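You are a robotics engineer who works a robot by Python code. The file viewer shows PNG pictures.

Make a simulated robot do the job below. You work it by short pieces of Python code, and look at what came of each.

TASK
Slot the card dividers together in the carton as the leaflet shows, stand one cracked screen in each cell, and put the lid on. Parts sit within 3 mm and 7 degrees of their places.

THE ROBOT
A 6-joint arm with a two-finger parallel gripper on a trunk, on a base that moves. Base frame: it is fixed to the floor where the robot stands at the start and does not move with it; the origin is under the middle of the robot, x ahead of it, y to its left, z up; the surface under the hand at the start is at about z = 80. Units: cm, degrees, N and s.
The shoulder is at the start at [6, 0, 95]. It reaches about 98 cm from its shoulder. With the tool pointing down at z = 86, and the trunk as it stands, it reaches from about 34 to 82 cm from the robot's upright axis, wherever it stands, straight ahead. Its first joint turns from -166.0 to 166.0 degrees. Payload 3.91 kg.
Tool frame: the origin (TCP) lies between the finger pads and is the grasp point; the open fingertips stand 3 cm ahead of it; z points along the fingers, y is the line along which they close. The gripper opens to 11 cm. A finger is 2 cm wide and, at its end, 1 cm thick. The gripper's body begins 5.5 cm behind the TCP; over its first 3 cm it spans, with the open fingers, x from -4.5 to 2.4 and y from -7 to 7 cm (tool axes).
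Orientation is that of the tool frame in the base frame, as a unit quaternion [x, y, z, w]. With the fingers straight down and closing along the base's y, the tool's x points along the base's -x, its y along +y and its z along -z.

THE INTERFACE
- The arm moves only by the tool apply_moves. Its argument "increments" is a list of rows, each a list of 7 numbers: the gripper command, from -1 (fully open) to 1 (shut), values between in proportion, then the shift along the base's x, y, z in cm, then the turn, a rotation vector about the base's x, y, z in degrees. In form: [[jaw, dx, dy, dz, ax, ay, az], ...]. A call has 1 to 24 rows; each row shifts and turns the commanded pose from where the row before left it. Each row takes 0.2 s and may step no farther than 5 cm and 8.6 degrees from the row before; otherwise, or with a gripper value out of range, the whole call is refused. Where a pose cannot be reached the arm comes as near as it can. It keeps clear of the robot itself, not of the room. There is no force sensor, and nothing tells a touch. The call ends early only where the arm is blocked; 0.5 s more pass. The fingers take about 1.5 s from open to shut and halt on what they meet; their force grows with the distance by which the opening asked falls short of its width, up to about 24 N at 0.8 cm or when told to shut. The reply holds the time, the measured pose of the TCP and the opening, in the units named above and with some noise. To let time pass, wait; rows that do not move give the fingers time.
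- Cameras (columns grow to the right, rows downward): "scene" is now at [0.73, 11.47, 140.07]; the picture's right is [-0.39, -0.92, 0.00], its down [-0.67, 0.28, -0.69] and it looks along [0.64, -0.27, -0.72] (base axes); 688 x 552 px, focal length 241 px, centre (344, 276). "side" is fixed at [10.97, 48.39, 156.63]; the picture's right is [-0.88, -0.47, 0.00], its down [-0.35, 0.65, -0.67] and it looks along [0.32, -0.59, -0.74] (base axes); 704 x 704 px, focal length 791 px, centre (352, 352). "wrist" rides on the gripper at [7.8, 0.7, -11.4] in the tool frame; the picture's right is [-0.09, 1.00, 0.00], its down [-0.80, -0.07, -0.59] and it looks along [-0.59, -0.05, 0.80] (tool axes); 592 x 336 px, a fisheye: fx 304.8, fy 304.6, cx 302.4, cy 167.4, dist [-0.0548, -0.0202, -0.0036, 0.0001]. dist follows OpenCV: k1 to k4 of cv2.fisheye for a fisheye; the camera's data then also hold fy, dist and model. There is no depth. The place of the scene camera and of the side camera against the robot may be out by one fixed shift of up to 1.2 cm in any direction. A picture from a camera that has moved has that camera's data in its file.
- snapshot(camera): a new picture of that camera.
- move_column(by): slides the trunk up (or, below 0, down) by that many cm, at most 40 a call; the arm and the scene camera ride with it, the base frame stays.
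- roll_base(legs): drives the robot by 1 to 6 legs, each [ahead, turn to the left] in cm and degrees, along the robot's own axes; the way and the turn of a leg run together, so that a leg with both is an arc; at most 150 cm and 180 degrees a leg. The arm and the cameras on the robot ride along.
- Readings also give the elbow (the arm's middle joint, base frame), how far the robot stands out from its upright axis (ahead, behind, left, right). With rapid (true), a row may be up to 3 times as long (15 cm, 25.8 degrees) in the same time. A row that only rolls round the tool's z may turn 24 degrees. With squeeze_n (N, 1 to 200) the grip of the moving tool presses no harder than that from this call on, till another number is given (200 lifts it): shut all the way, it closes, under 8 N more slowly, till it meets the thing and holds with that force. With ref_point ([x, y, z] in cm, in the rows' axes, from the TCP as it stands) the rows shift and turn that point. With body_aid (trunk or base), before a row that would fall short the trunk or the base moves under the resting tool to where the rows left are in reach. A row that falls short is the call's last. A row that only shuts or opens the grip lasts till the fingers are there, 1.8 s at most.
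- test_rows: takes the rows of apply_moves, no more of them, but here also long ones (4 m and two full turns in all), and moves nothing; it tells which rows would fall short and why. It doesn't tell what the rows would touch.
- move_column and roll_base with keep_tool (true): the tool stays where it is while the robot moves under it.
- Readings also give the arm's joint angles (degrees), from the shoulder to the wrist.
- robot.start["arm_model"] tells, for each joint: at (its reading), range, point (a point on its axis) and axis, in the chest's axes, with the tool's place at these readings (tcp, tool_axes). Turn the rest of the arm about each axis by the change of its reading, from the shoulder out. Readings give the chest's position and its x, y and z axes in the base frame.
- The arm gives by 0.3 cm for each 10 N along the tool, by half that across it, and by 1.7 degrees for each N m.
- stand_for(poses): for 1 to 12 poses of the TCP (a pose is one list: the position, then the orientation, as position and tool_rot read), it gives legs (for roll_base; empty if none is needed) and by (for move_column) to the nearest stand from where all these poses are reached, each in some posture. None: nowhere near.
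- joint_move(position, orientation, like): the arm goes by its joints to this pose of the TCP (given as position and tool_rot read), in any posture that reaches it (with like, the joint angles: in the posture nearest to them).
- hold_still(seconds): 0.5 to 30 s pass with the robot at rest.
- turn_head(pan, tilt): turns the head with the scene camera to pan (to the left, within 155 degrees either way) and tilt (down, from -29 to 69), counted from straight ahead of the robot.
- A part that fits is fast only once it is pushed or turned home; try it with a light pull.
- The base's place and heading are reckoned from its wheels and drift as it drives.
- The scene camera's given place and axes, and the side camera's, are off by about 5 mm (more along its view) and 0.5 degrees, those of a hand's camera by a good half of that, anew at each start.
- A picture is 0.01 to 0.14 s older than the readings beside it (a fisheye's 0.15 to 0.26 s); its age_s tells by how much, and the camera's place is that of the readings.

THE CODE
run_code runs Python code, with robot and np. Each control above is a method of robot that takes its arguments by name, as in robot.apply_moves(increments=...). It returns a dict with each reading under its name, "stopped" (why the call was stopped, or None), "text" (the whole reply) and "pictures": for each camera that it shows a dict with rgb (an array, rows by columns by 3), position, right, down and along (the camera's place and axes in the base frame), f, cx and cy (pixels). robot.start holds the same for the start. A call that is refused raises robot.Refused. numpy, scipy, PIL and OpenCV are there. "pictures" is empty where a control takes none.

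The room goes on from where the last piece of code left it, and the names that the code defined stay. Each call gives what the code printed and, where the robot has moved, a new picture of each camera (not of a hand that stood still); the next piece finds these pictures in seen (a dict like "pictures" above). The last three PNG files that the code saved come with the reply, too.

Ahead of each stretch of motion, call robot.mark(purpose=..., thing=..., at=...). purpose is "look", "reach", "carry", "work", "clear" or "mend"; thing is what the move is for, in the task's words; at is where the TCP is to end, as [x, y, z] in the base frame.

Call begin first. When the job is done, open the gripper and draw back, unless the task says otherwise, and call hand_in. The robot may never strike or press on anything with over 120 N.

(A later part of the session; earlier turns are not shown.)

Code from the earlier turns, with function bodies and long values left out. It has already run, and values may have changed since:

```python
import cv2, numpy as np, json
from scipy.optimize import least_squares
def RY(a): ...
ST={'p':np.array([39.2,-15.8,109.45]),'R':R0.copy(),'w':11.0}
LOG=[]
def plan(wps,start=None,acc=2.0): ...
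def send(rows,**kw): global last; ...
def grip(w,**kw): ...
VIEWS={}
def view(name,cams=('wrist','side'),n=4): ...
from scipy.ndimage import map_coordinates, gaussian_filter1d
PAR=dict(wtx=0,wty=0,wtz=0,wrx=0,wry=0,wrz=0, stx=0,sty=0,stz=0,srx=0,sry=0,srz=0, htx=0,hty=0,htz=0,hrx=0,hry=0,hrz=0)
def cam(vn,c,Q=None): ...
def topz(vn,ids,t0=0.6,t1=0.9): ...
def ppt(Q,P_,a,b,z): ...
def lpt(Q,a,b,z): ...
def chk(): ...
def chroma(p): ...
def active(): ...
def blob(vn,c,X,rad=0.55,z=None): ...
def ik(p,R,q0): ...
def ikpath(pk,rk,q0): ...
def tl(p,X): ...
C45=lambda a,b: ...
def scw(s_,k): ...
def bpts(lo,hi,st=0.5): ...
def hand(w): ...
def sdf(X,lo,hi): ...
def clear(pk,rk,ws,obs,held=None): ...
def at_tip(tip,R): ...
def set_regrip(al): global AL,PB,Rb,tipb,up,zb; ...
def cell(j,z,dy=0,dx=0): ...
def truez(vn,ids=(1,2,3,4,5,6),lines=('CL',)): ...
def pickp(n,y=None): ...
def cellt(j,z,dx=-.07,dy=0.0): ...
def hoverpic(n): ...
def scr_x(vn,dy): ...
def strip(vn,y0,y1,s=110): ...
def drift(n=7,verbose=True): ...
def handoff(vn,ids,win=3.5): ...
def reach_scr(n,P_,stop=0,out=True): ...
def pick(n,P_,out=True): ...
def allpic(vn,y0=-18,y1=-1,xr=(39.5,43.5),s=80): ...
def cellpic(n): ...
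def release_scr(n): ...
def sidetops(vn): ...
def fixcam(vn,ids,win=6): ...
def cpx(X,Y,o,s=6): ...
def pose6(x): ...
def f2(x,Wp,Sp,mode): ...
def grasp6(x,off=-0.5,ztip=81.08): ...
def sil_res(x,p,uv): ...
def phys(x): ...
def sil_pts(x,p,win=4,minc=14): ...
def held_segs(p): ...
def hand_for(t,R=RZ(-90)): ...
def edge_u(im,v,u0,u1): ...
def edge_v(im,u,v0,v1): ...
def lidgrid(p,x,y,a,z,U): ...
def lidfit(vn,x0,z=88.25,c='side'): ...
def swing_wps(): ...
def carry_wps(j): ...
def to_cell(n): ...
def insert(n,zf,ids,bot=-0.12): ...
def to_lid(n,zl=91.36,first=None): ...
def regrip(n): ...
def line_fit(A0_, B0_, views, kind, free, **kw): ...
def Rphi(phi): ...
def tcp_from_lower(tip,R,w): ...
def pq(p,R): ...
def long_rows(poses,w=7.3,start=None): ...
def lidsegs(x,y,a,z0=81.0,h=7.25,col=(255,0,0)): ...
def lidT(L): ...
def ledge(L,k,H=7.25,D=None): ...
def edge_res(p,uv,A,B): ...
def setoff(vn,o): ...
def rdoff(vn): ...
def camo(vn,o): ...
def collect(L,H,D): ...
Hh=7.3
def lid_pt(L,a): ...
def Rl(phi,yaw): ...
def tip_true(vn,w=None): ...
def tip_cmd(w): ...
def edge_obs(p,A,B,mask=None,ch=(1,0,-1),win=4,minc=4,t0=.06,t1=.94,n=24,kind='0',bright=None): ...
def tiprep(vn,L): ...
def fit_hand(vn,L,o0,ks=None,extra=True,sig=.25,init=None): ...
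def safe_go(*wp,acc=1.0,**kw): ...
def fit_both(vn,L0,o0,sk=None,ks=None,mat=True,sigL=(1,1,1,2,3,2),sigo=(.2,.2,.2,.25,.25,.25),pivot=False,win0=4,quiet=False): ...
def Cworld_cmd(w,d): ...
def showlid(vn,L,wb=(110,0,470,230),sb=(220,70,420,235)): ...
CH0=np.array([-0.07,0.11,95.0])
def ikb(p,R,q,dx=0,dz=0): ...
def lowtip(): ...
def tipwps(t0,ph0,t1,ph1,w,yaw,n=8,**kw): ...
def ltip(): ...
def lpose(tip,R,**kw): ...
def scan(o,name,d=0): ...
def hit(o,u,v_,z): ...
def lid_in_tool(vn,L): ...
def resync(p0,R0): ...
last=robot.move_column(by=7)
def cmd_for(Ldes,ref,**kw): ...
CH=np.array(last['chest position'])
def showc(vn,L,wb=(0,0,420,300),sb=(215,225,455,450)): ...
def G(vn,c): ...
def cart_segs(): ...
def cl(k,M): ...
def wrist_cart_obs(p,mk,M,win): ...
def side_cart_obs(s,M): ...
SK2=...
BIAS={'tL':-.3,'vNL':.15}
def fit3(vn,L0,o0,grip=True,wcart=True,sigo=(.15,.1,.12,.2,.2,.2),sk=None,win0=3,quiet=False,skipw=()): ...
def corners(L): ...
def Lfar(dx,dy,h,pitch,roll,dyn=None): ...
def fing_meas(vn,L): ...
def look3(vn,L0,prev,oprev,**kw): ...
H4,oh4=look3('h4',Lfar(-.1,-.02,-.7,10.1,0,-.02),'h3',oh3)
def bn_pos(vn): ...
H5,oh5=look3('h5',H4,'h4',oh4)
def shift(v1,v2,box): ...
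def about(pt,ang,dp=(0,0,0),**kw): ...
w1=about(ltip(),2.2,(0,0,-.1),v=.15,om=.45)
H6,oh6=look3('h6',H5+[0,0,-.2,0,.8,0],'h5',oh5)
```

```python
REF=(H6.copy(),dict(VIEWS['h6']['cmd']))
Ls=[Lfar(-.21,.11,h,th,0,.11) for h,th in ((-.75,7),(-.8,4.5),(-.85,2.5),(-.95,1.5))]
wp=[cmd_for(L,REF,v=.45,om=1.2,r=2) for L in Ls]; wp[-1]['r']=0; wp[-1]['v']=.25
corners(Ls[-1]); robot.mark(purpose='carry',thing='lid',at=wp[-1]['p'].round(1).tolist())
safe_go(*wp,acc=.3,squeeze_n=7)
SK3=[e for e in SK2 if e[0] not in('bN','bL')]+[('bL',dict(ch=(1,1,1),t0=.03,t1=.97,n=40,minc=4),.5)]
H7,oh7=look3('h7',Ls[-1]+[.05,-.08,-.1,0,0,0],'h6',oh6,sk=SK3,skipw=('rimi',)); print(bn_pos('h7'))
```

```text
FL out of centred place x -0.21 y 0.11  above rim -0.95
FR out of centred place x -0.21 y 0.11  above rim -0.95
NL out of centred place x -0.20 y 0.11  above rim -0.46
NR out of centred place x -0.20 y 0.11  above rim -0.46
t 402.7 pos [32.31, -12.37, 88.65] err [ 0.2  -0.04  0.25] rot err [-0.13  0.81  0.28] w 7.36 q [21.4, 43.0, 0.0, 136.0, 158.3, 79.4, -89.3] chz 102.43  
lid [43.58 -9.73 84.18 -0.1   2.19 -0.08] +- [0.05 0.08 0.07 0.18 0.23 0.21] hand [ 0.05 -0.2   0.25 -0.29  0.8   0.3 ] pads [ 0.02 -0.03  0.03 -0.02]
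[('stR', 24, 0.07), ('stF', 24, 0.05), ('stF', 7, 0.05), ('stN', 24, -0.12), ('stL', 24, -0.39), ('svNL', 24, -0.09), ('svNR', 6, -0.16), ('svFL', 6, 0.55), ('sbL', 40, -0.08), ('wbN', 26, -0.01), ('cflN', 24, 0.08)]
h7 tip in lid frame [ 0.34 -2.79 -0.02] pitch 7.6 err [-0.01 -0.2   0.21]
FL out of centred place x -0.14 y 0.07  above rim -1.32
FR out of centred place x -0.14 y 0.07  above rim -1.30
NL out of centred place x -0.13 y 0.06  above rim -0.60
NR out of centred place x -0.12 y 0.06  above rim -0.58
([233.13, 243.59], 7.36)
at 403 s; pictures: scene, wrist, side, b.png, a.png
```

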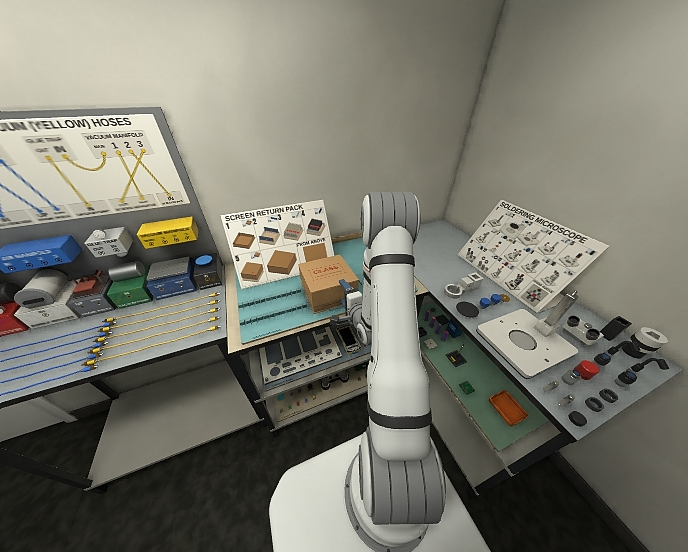

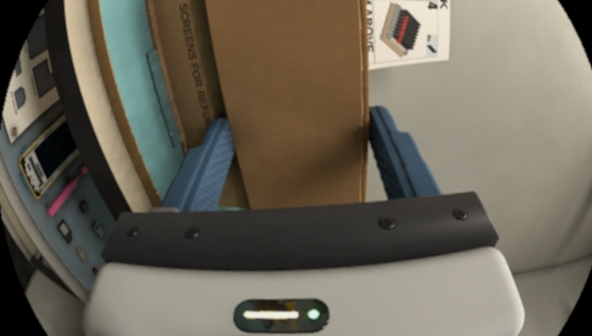

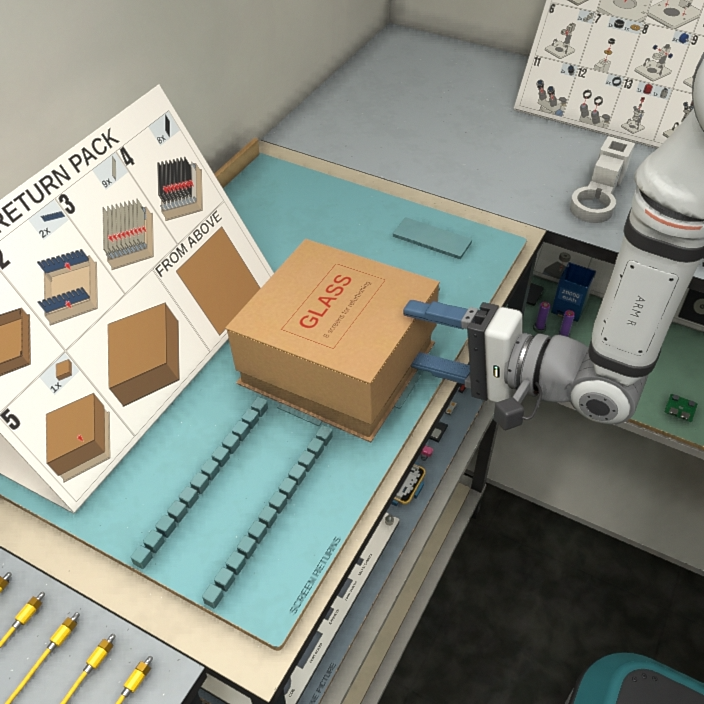

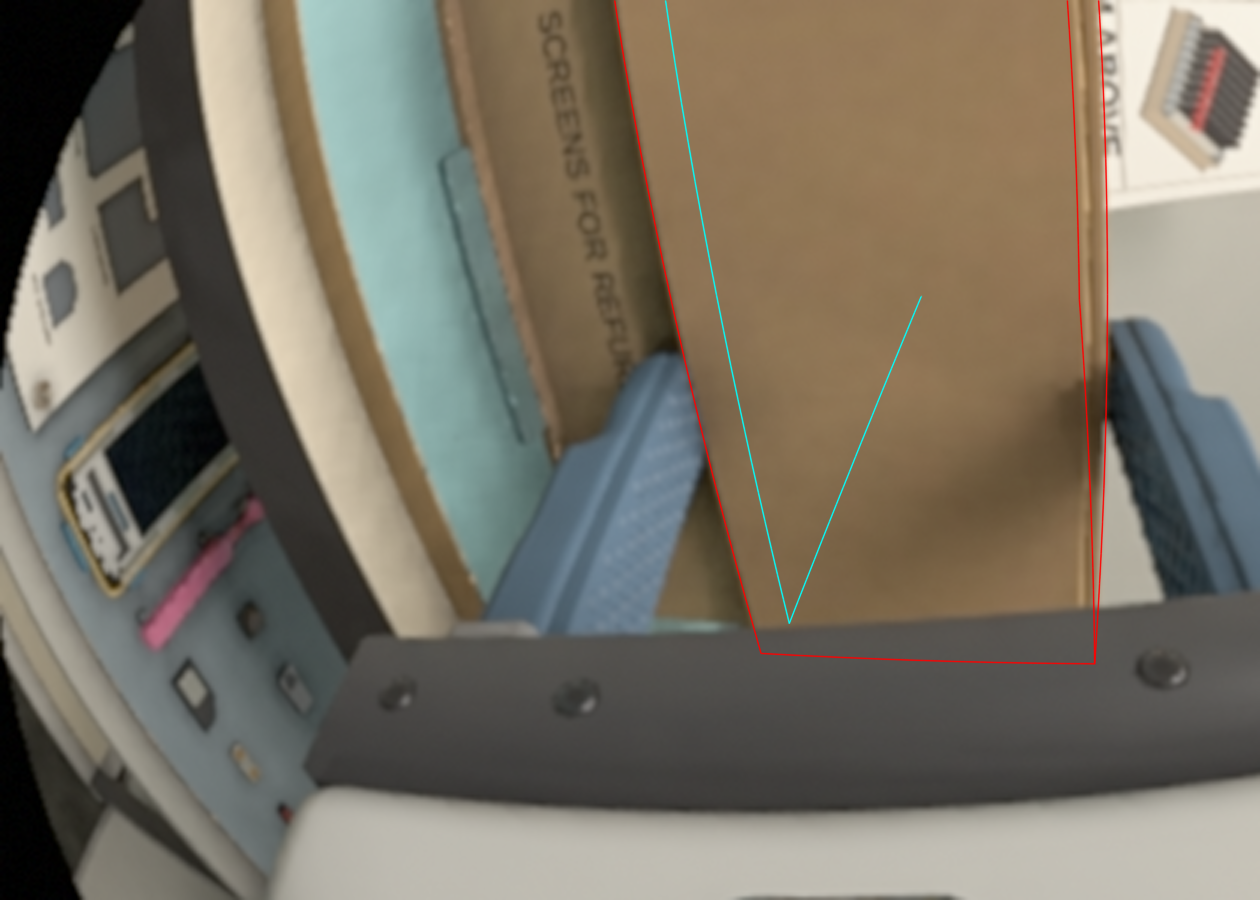

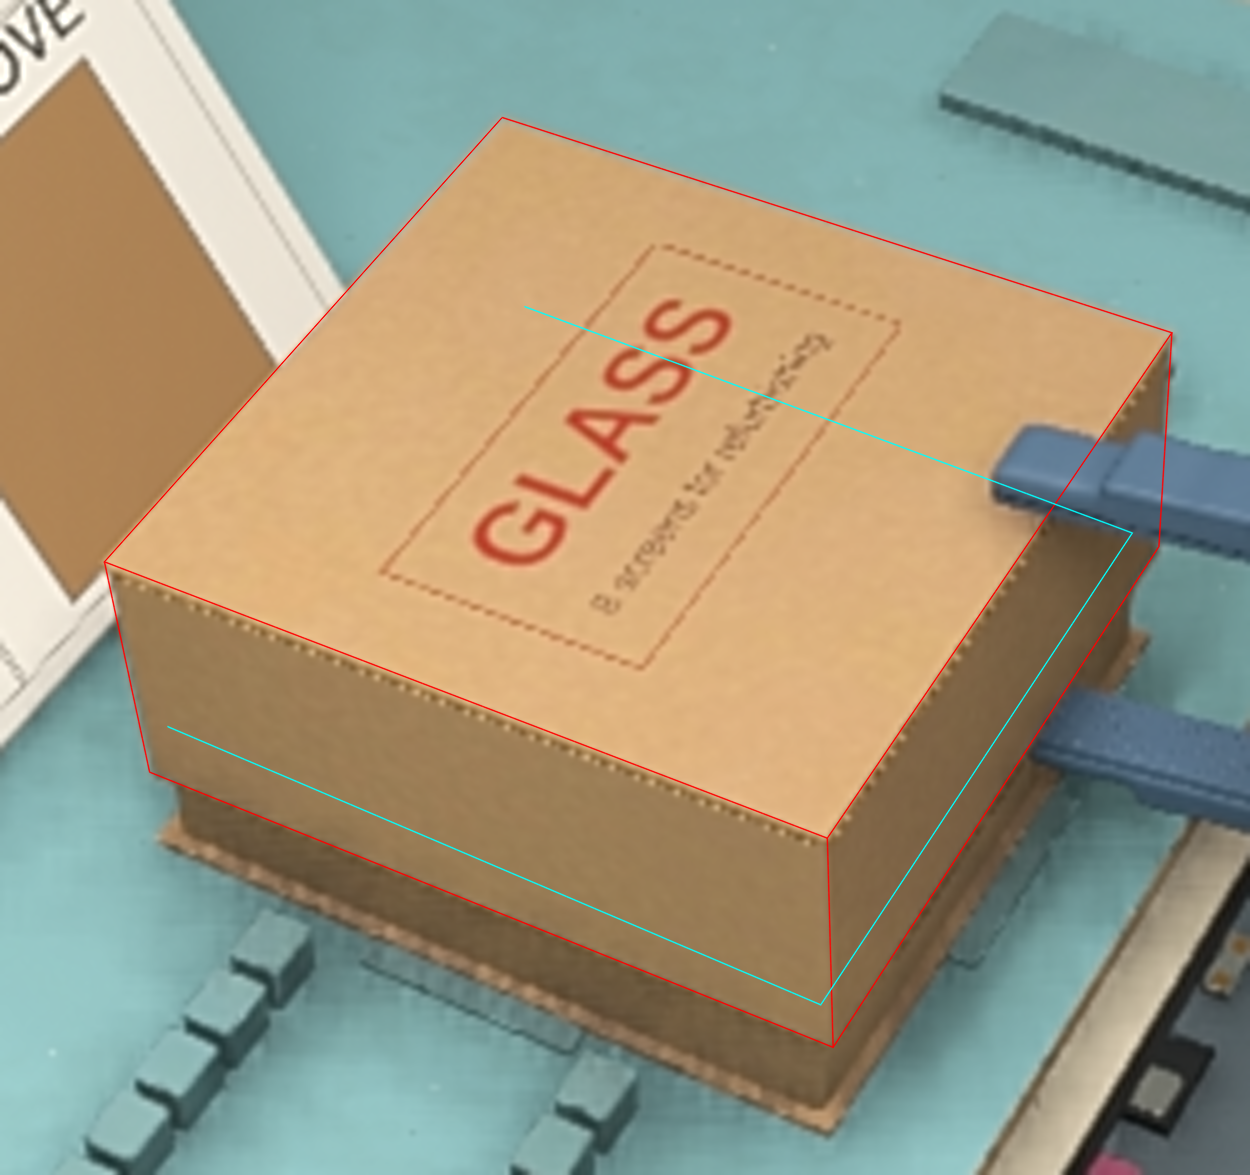

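```python
REF=(H7.copy(),dict(VIEWS['h7']['cmd']))
Ls=[Lfar(-.09,.06,-1.5,0.6,0,.06),Lfar(-.08,.06,-2.3,0.3,0,.06)]
wp=[cmd_for(L,REF,v=.35,om=.8,r=1) for L in Ls]; wp[-1]['r']=0
corners(Ls[-1]); robot.mark(purpose='carry',thing='lid',at=wp[-1]['p'].round(1).tolist())
safe_go(*wp,acc=.3)
H8,oh8=look3('h8',Ls[-1],'h7',oh7,sk=SK3,skipw=('rimi',)); print(bn_pos('h8'))
```

```text
FL out of centred place x -0.08 y 0.06  above rim -2.30
FR out of centred place x -0.08 y 0.06  above rim -2.30
NL out of centred place x -0.08 y 0.06  above rim -2.20
NR out of centred place x -0.08 y 0.06  above rim -2.20
t 404.0 pos [32.12, -12.33, 86.93] err [0.09 0.01 0.21] rot err [0.07 0.7  0.1 ] w 7.36 q [21.4, 47.0, 0.0, 135.0, 158.6, 84.1, -90.1] chz 102.44  
lid [43.74 -9.89 82.74 -0.24  0.15  0.15] +- [0.04 0.07 0.06 0.18 0.25 0.21] hand [ 0.08 -0.17  0.1  -0.21  0.78  0.2 ] pads [ 0.04 -0.    0.05  0.01]
[('stR', 24, 0.06), ('stF', 24, -0.08), ('stF', 24, 1.15), ('stN', 24, -0.03), ('stL', 24, -0.3), ('svNL', 24, 0.18), ('svNR', 5, -0.05), ('svFL', 6, 0.42), ('sbL', 40, -0.28), ('wbN', 26, -0.11), ('cflN', 13, 0.32)]
h8 tip in lid frame [ 0.27 -2.63  0.01] pitch 7.73 err [ 0.02 -0.18  0.07]
FL out of centred place x 0.05 y -0.11  above rim -2.40
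FR out of centred place x 0.01 y -0.11  above rim -2.44
NL out of centred place x 0.05 y -0.07  above rim -2.35
NR out of centred place x 0.01 y -0.07  above rim -2.39
([233.18, 243.45], 7.36)
at 404 s; pictures: scene, wrist, side, b.png, a.png
```

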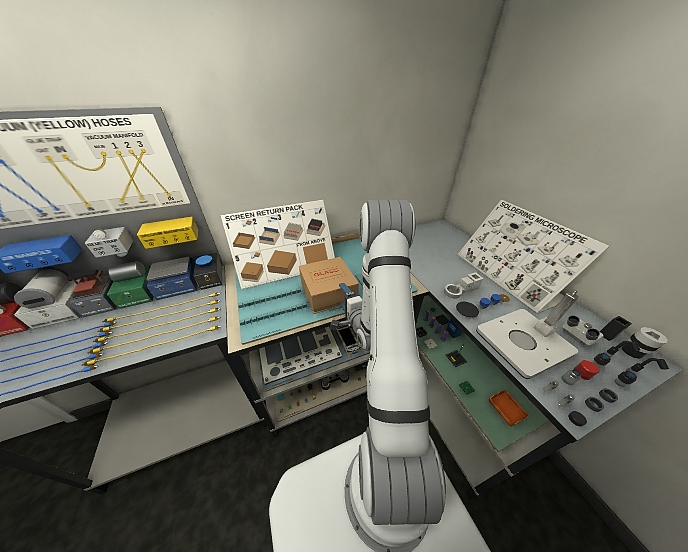

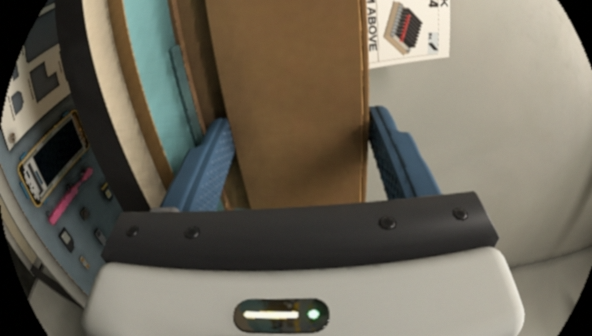

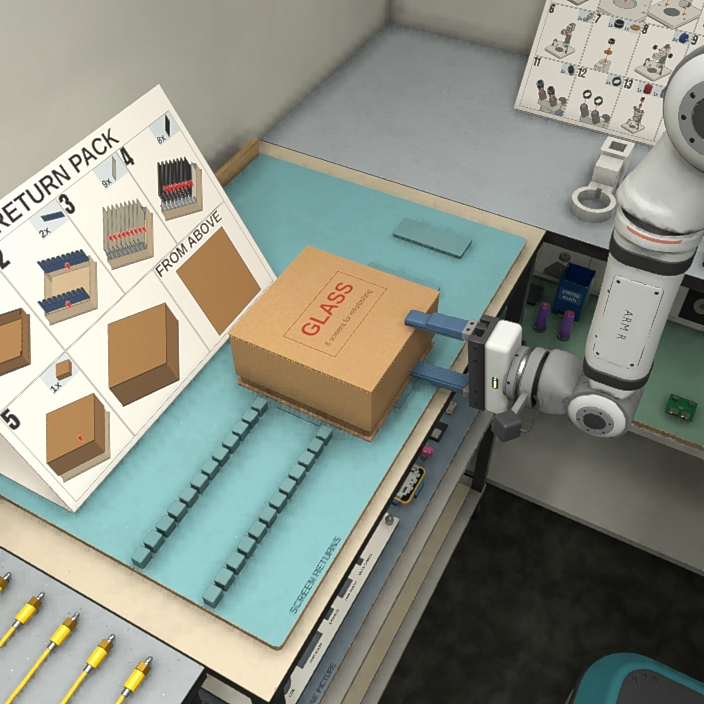

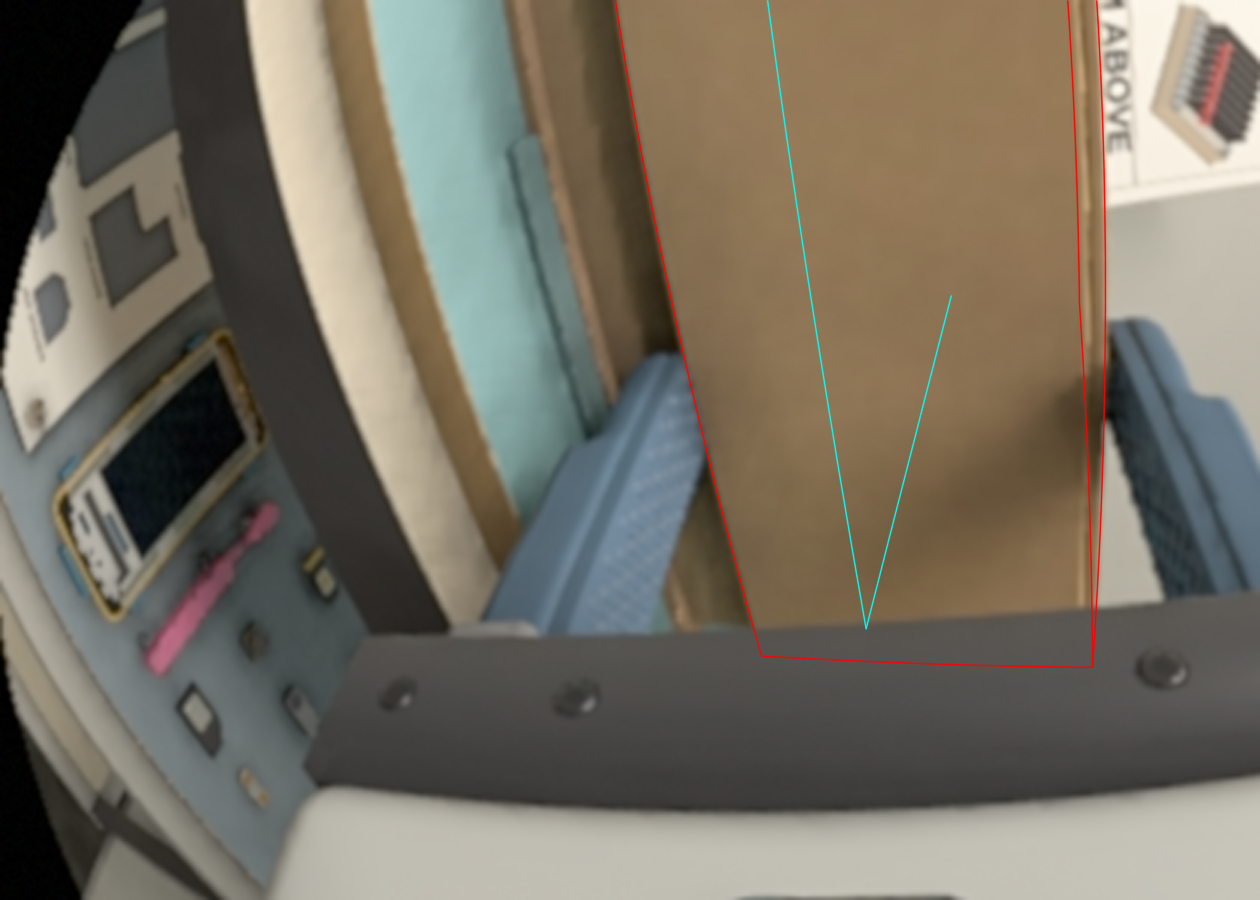

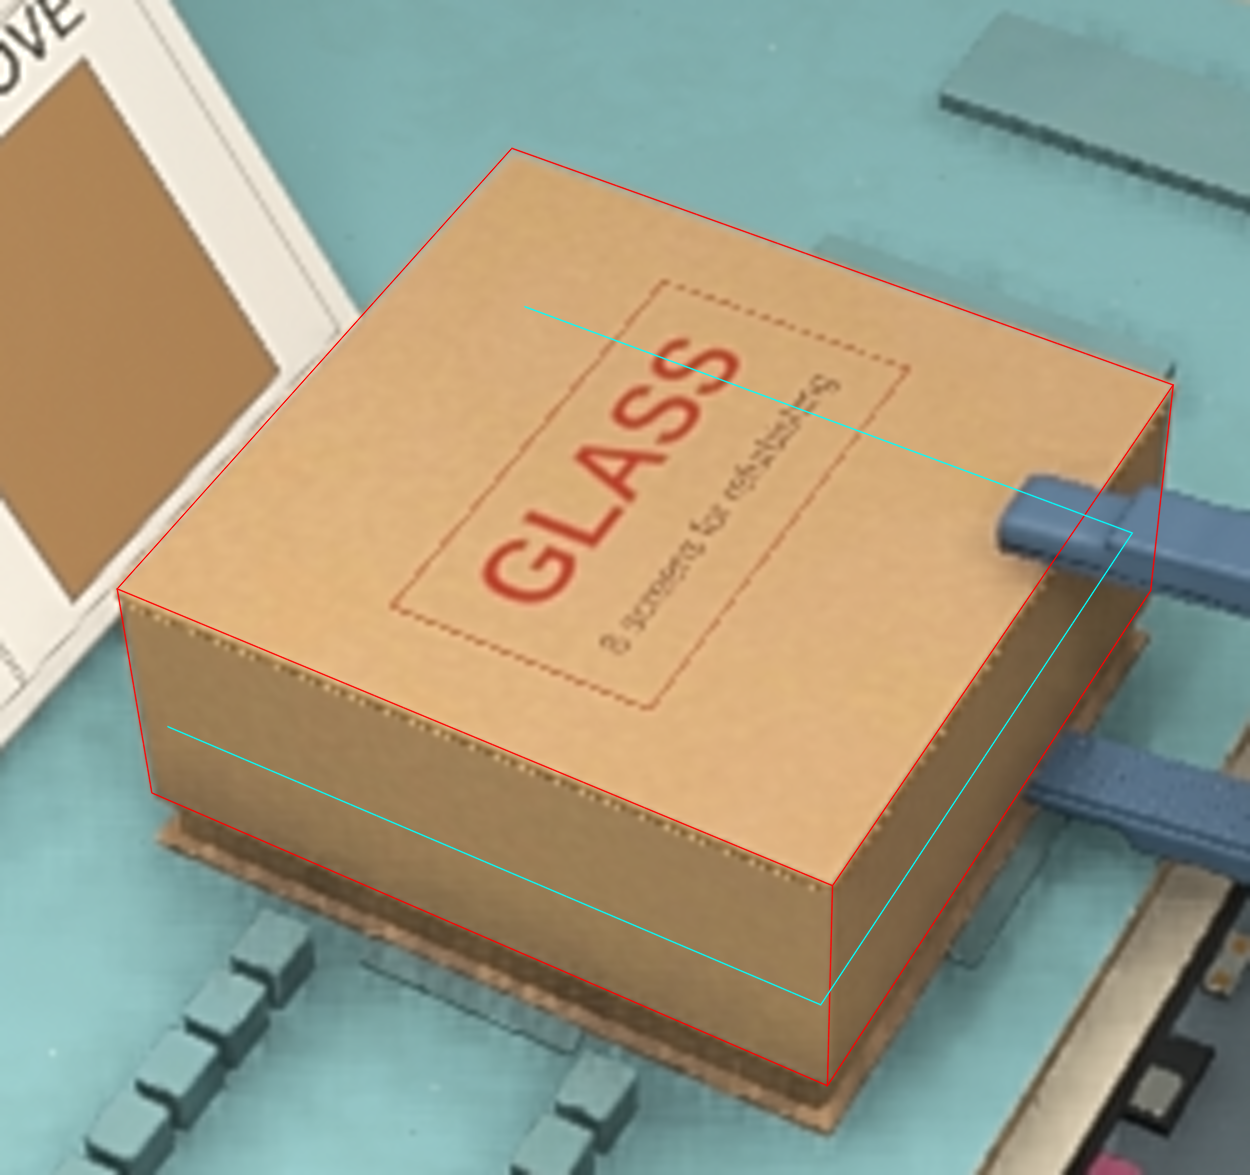

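```python
pr=ST['p']+[-2.6,0,0.6]
robot.mark(purpose='clear',thing='lid',at=pr.round(1).tolist())
grip(7.85)
safe_go(dict(p=ST['p']+[-.7,0,.05],v=.35,r=.4),dict(p=pr,v=1.0),acc=.5)
view('h9',n=6)
SK4=[e for e in SK3 if not(e[0]=='tF' and e[1].get('t0')==.45) and e[0]!='bL']
def fit_side(vn,L0,sk=SK4):
    s=cam(vn,'side'); z=np.array(L0,float); z0=z.copy()
    for it in range(3):
        E=[(k,edge_obs(s,*ledge(z,k,Hh),win=4 if it==0 else 2,**{'minc':3,**kw}),sd) for k,kw,sd in sk]; E=[e for e in E if len(e[1])>2]
        g=lambda z:[(edge_res(s,uv,*ledge(z,k,Hh))-BIAS.get(k,0))/np.sqrt(len(uv))/sd for k,uv,sd in E]
        z=least_squares(lambda y:np.r_[np.concatenate(g(y-1)),(y-1-z0)/[.08,.08,1,.4,3,2]],z+1,loss='soft_l1',x_scale=.1).x-1
    print(z,[(k,len(uv),round(float(x.mean()*np.sqrt(len(uv))*sd),2)) for (k,uv,sd),x in zip(E,g(z))]); return z
Lseat=np.array([PAR['Cx'],PAR['Cy'],81.25,PAR['Ca'],0,0])
H9=fit_side('h9',Lseat); corners(H9); setoff('h9',oh8); showc('h9',H9,sb=(205,225,455,450))
```

```text
t 404.8 pos [32.16, -12.29, 86.92] err [0.13 0.05 0.2 ] rot err [-0.05  0.58  0.1 ] w 7.88 q [21.4, 47.1, 0.0, 135.0, 158.7, 84.3, -90.3] chz 102.43  
t 406.4 pos [29.49, -12.27, 87.59] err [0.06 0.07 0.27] rot err [-0.04  0.47  0.22] w 7.82 q [23.1, 45.8, 0.0, 139.3, 157.0, 87.1, -91.5] chz 102.44  
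[43.65 -9.86 81.97 -0.06  3.22  0.04] [('tR', 24, 0.03), ('tF', 24, -0.02), ('tN', 24, -0.11), ('tL', 24, -0.01), ('vNL', 24, -0.06), ('vNR', 6, -0.05), ('vFL', 6, 0.31)]
FL out of centred place x -0.09 y -0.05  above rim -3.68
FR out of centred place x -0.07 y -0.05  above rim -3.69
NL out of centred place x -0.06 y -0.07  above rim -2.62
NR out of centred place x -0.04 y -0.07  above rim -2.63
at 406 s; pictures: scene, wrist, side, b.png, a.png
```

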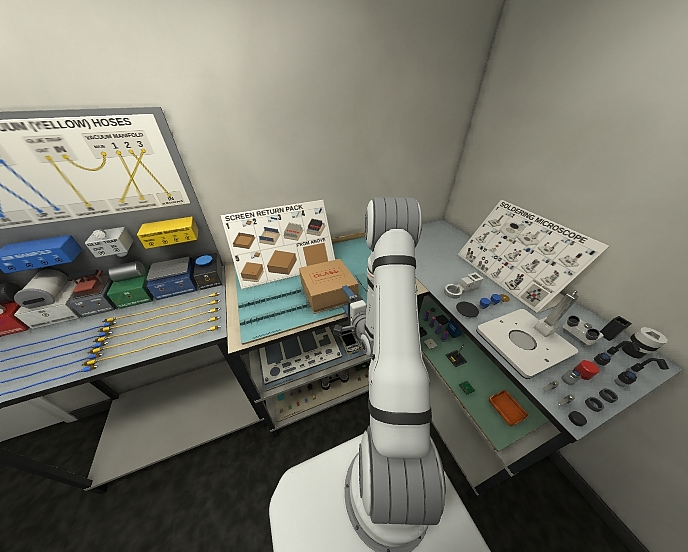

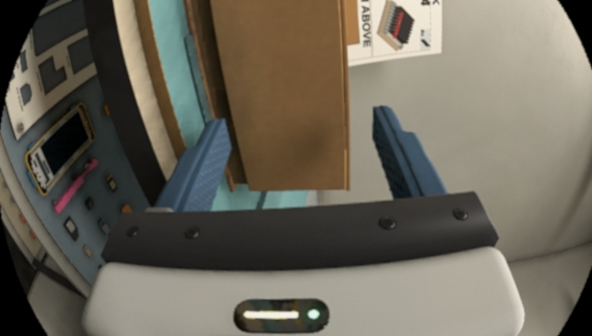

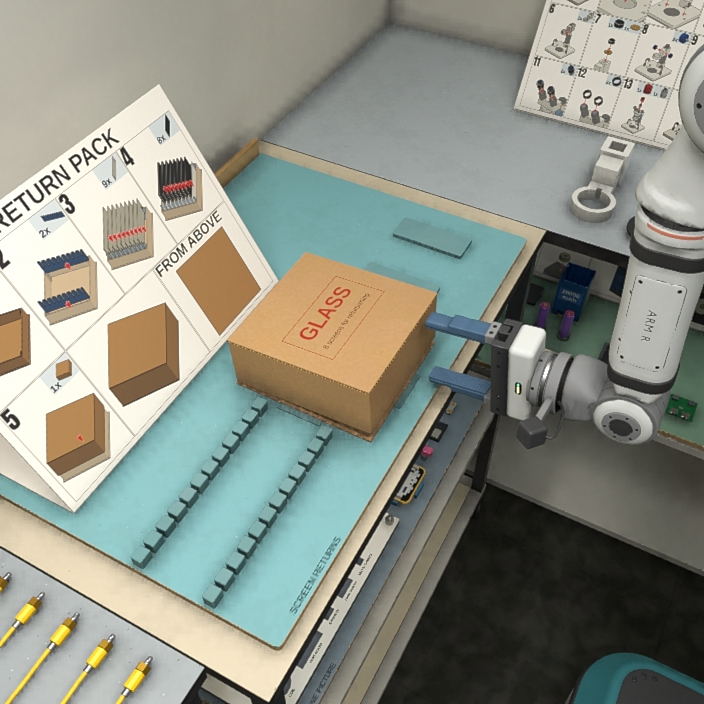

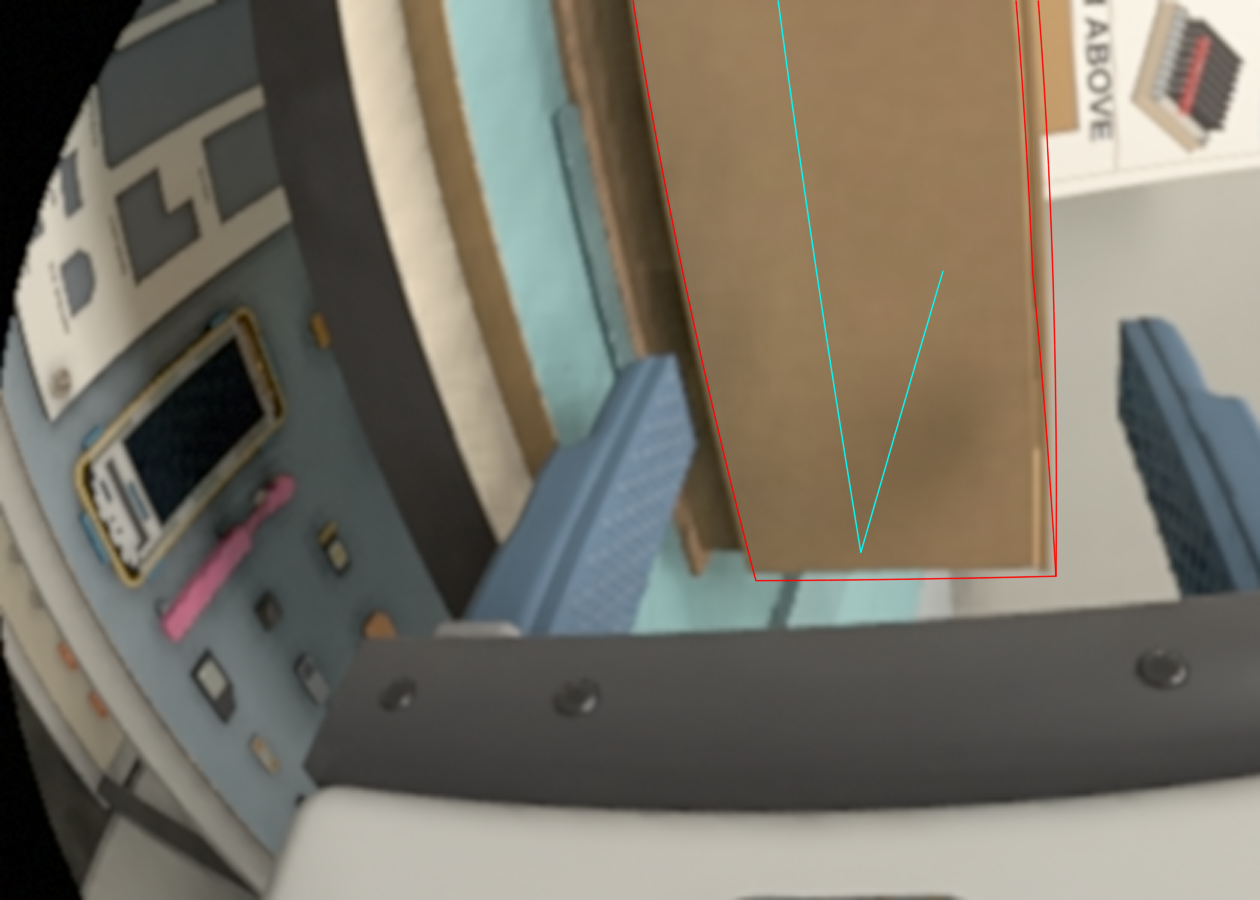

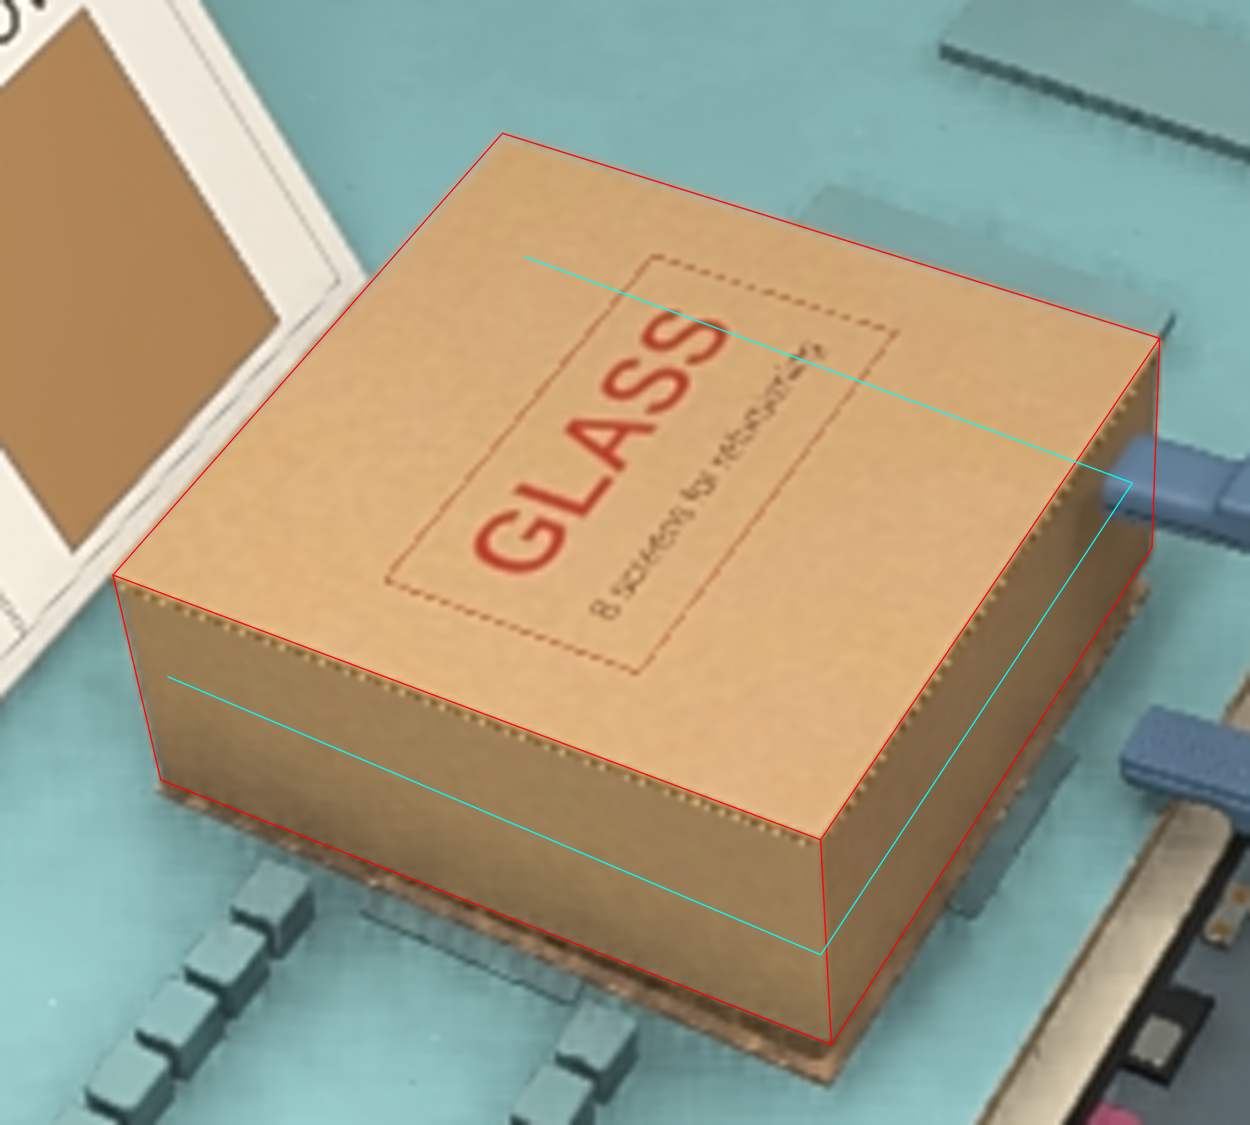

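```python
R50=Rl(50,0); R28=Rl(28,0)
wp=[dict(p=at_tip([32.4,-11.6,94.0],R28),R=R28,w=0,v=2.2,om=5,r=4),dict(p=at_tip([41.3,-9.6,92.2],R50),R=R50,w=0,v=2.6,om=6,r=1.5),dict(p=at_tip([41.3,-9.6,90.3],R50),v=1.0,r=.3),dict(p=at_tip([41.3,-9.6,88.65],R50),v=.3)]
rows,e,pk,rk=plan(wp,acc=.9); print(len(rows),robot.test_rows(increments=rows[:24])['text'])
ws=[max(0,7.85-1.2*max(0,k-2)) for k in range(len(pk))]
obs={'lid':([34.2,-18.9,81],[53.6,-.7,89.85]),'table':([29.1,-120,76],[90,60,81.0])}
n_=int(np.argmax(pk[:,0]>pk[-1,0]-.3)); print(n_,clear(pk[:n_],rk[:n_],ws[:n_],obs)); print(clear(pk[-1:],rk[-1:],[0],{'lid':([34.2,-18.9,81],[53.6,-.7,88.55])}))
print(np.delete(ikpath(pk-(CH-CH0),rk,np.array(last['joint angles'])),2,1)[::3].round(0))
```

```text
18 every row is in reach
11 {('fing', 'table'): (0.94, 0)}
{('fing', 'lid'): (-0.61, 0)}
[[ 23.  47. 139. 157.  88. -92.]
 [ 22.  36. 141. 158.  72. -89.]
 [ 19.  22. 137. 154.  40. -79.]
 [ 13.  25. 120. 131.  12. -51.]
 [ 12.  28. 115. 110.   8. -29.]
 [ 12.  29. 115. 118.   8. -37.]
 [ 12.  30. 115. 124.   9. -43.]]
at 406 s; pictures: scene, wrist, side
```

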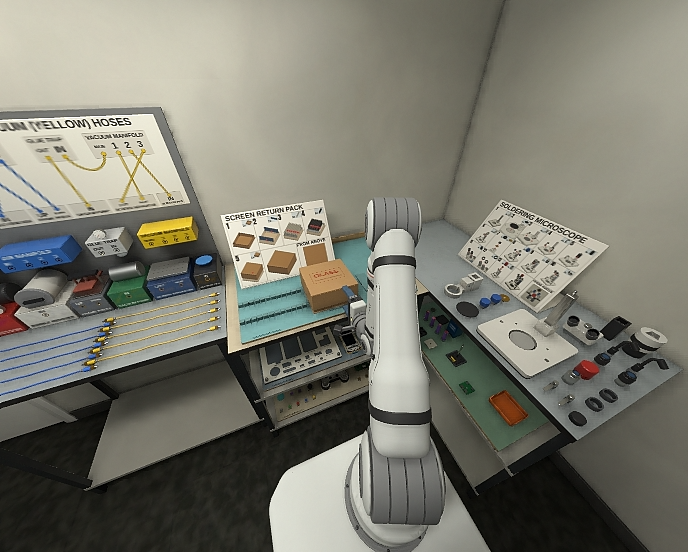

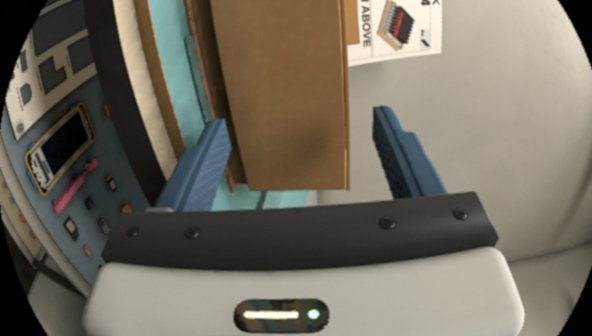

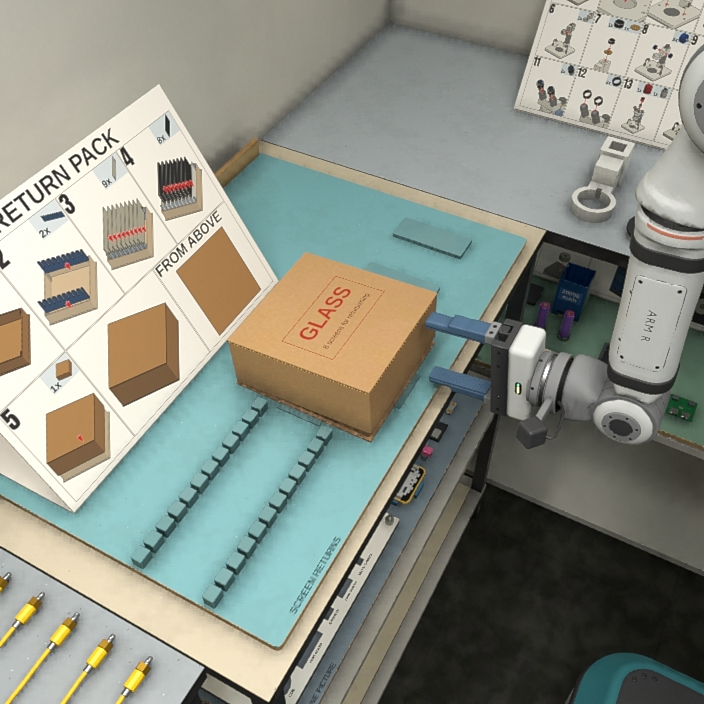

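```python
R38=Rl(38,0); R24=Rl(24,0)
wp=[dict(p=at_tip([32.3,-11.6,94.2],R24),R=R24,w=0,v=2.2,om=5,r=4),dict(p=at_tip([41.3,-9.6,92.6],R38),R=R38,w=0,v=2.6,om=6,r=1.5),dict(p=at_tip([41.3,-9.6,90.3],R38),v=.9,r=.2),dict(p=at_tip([40.95,-9.6,89.3],R38),v=.3,r=.1),dict(p=at_tip([40.95,-9.6,88.88],R38),v=.2)]
rows,e,pk,rk=plan(wp,acc=.9); t=robot.test_rows(increments=rows[:24])['text']; print(len(rows),t)
ws=[max(0,7.85-1.2*max(0,k-2)) for k in range(len(pk))]
n_=int(np.argmax(pk[:,0]>pk[-1,0]-.3)); c_=clear(pk[:n_],rk[:n_],ws[:n_],obs); print(n_,c_)
print(np.delete(ikpath(pk-(CH-CH0),rk,np.array(last['joint angles'])),2,1)[::3].round(0))
if t.startswith('every') and all(v_[0]>.8 for v_ in c_.values()):
    robot.mark(purpose='work',thing='lid',at=wp[-1]['p'].round(1).tolist())
    send(rows,squeeze_n=20)
    view('p1',n=6)
    SK5=[e for e in SK4 if e[0]!='vNR']
    P1=fit_side('p1',Lseat,sk=SK5); corners(P1); setoff('p1',rdoff('p1')+[-.05,-.2,-.05,0,0,0]); showc('p1',P1,wb=(0,0,592,336),sb=(205,225,455,450))
```

```text
17 every row is in reach
9 {('fing', 'lid'): (1.41, 6), ('fing', 'table'): (0.94, 0)}
[[ 23.  47. 139. 157.  88. -92.]
 [ 22.  35. 141. 158.  71. -88.]
 [ 17.  23. 134. 156.  39. -79.]
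 [ 13.  27. 122. 153.  23. -73.]
 [ 13.  30. 122. 156.  25. -76.]
 [ 13.  31. 122. 157.  26. -77.]]
t 410.1 pos [38.5, -9.56, 91.12] err [-0.09  0.04  0.39] rot err [-0.22  0.25 -0.11] w 0.0 q [12.7, 30.4, 0.0, 122.4, 157.0, 25.7, -77.0] chz 102.44  
[43.7  -9.81 81.2   0.03 -0.14 -0.44] [('tR', 15, -0.05), ('tF', 24, 0.09), ('tN', 24, -0.18), ('tL', 24, 0.03), ('vNL', 23, -0.1), ('vFL', 6, 0.37)]
FL out of centred place x -0.04 y 0.01  above rim -3.98
FR out of centred place x 0.01 y 0.01  above rim -3.84
NL out of centred place x -0.04 y -0.04  above rim -4.02
NR out of centred place x 0.01 y -0.04  above rim -3.88
at 410 s; pictures: scene, wrist, side, b.png, a.png
```

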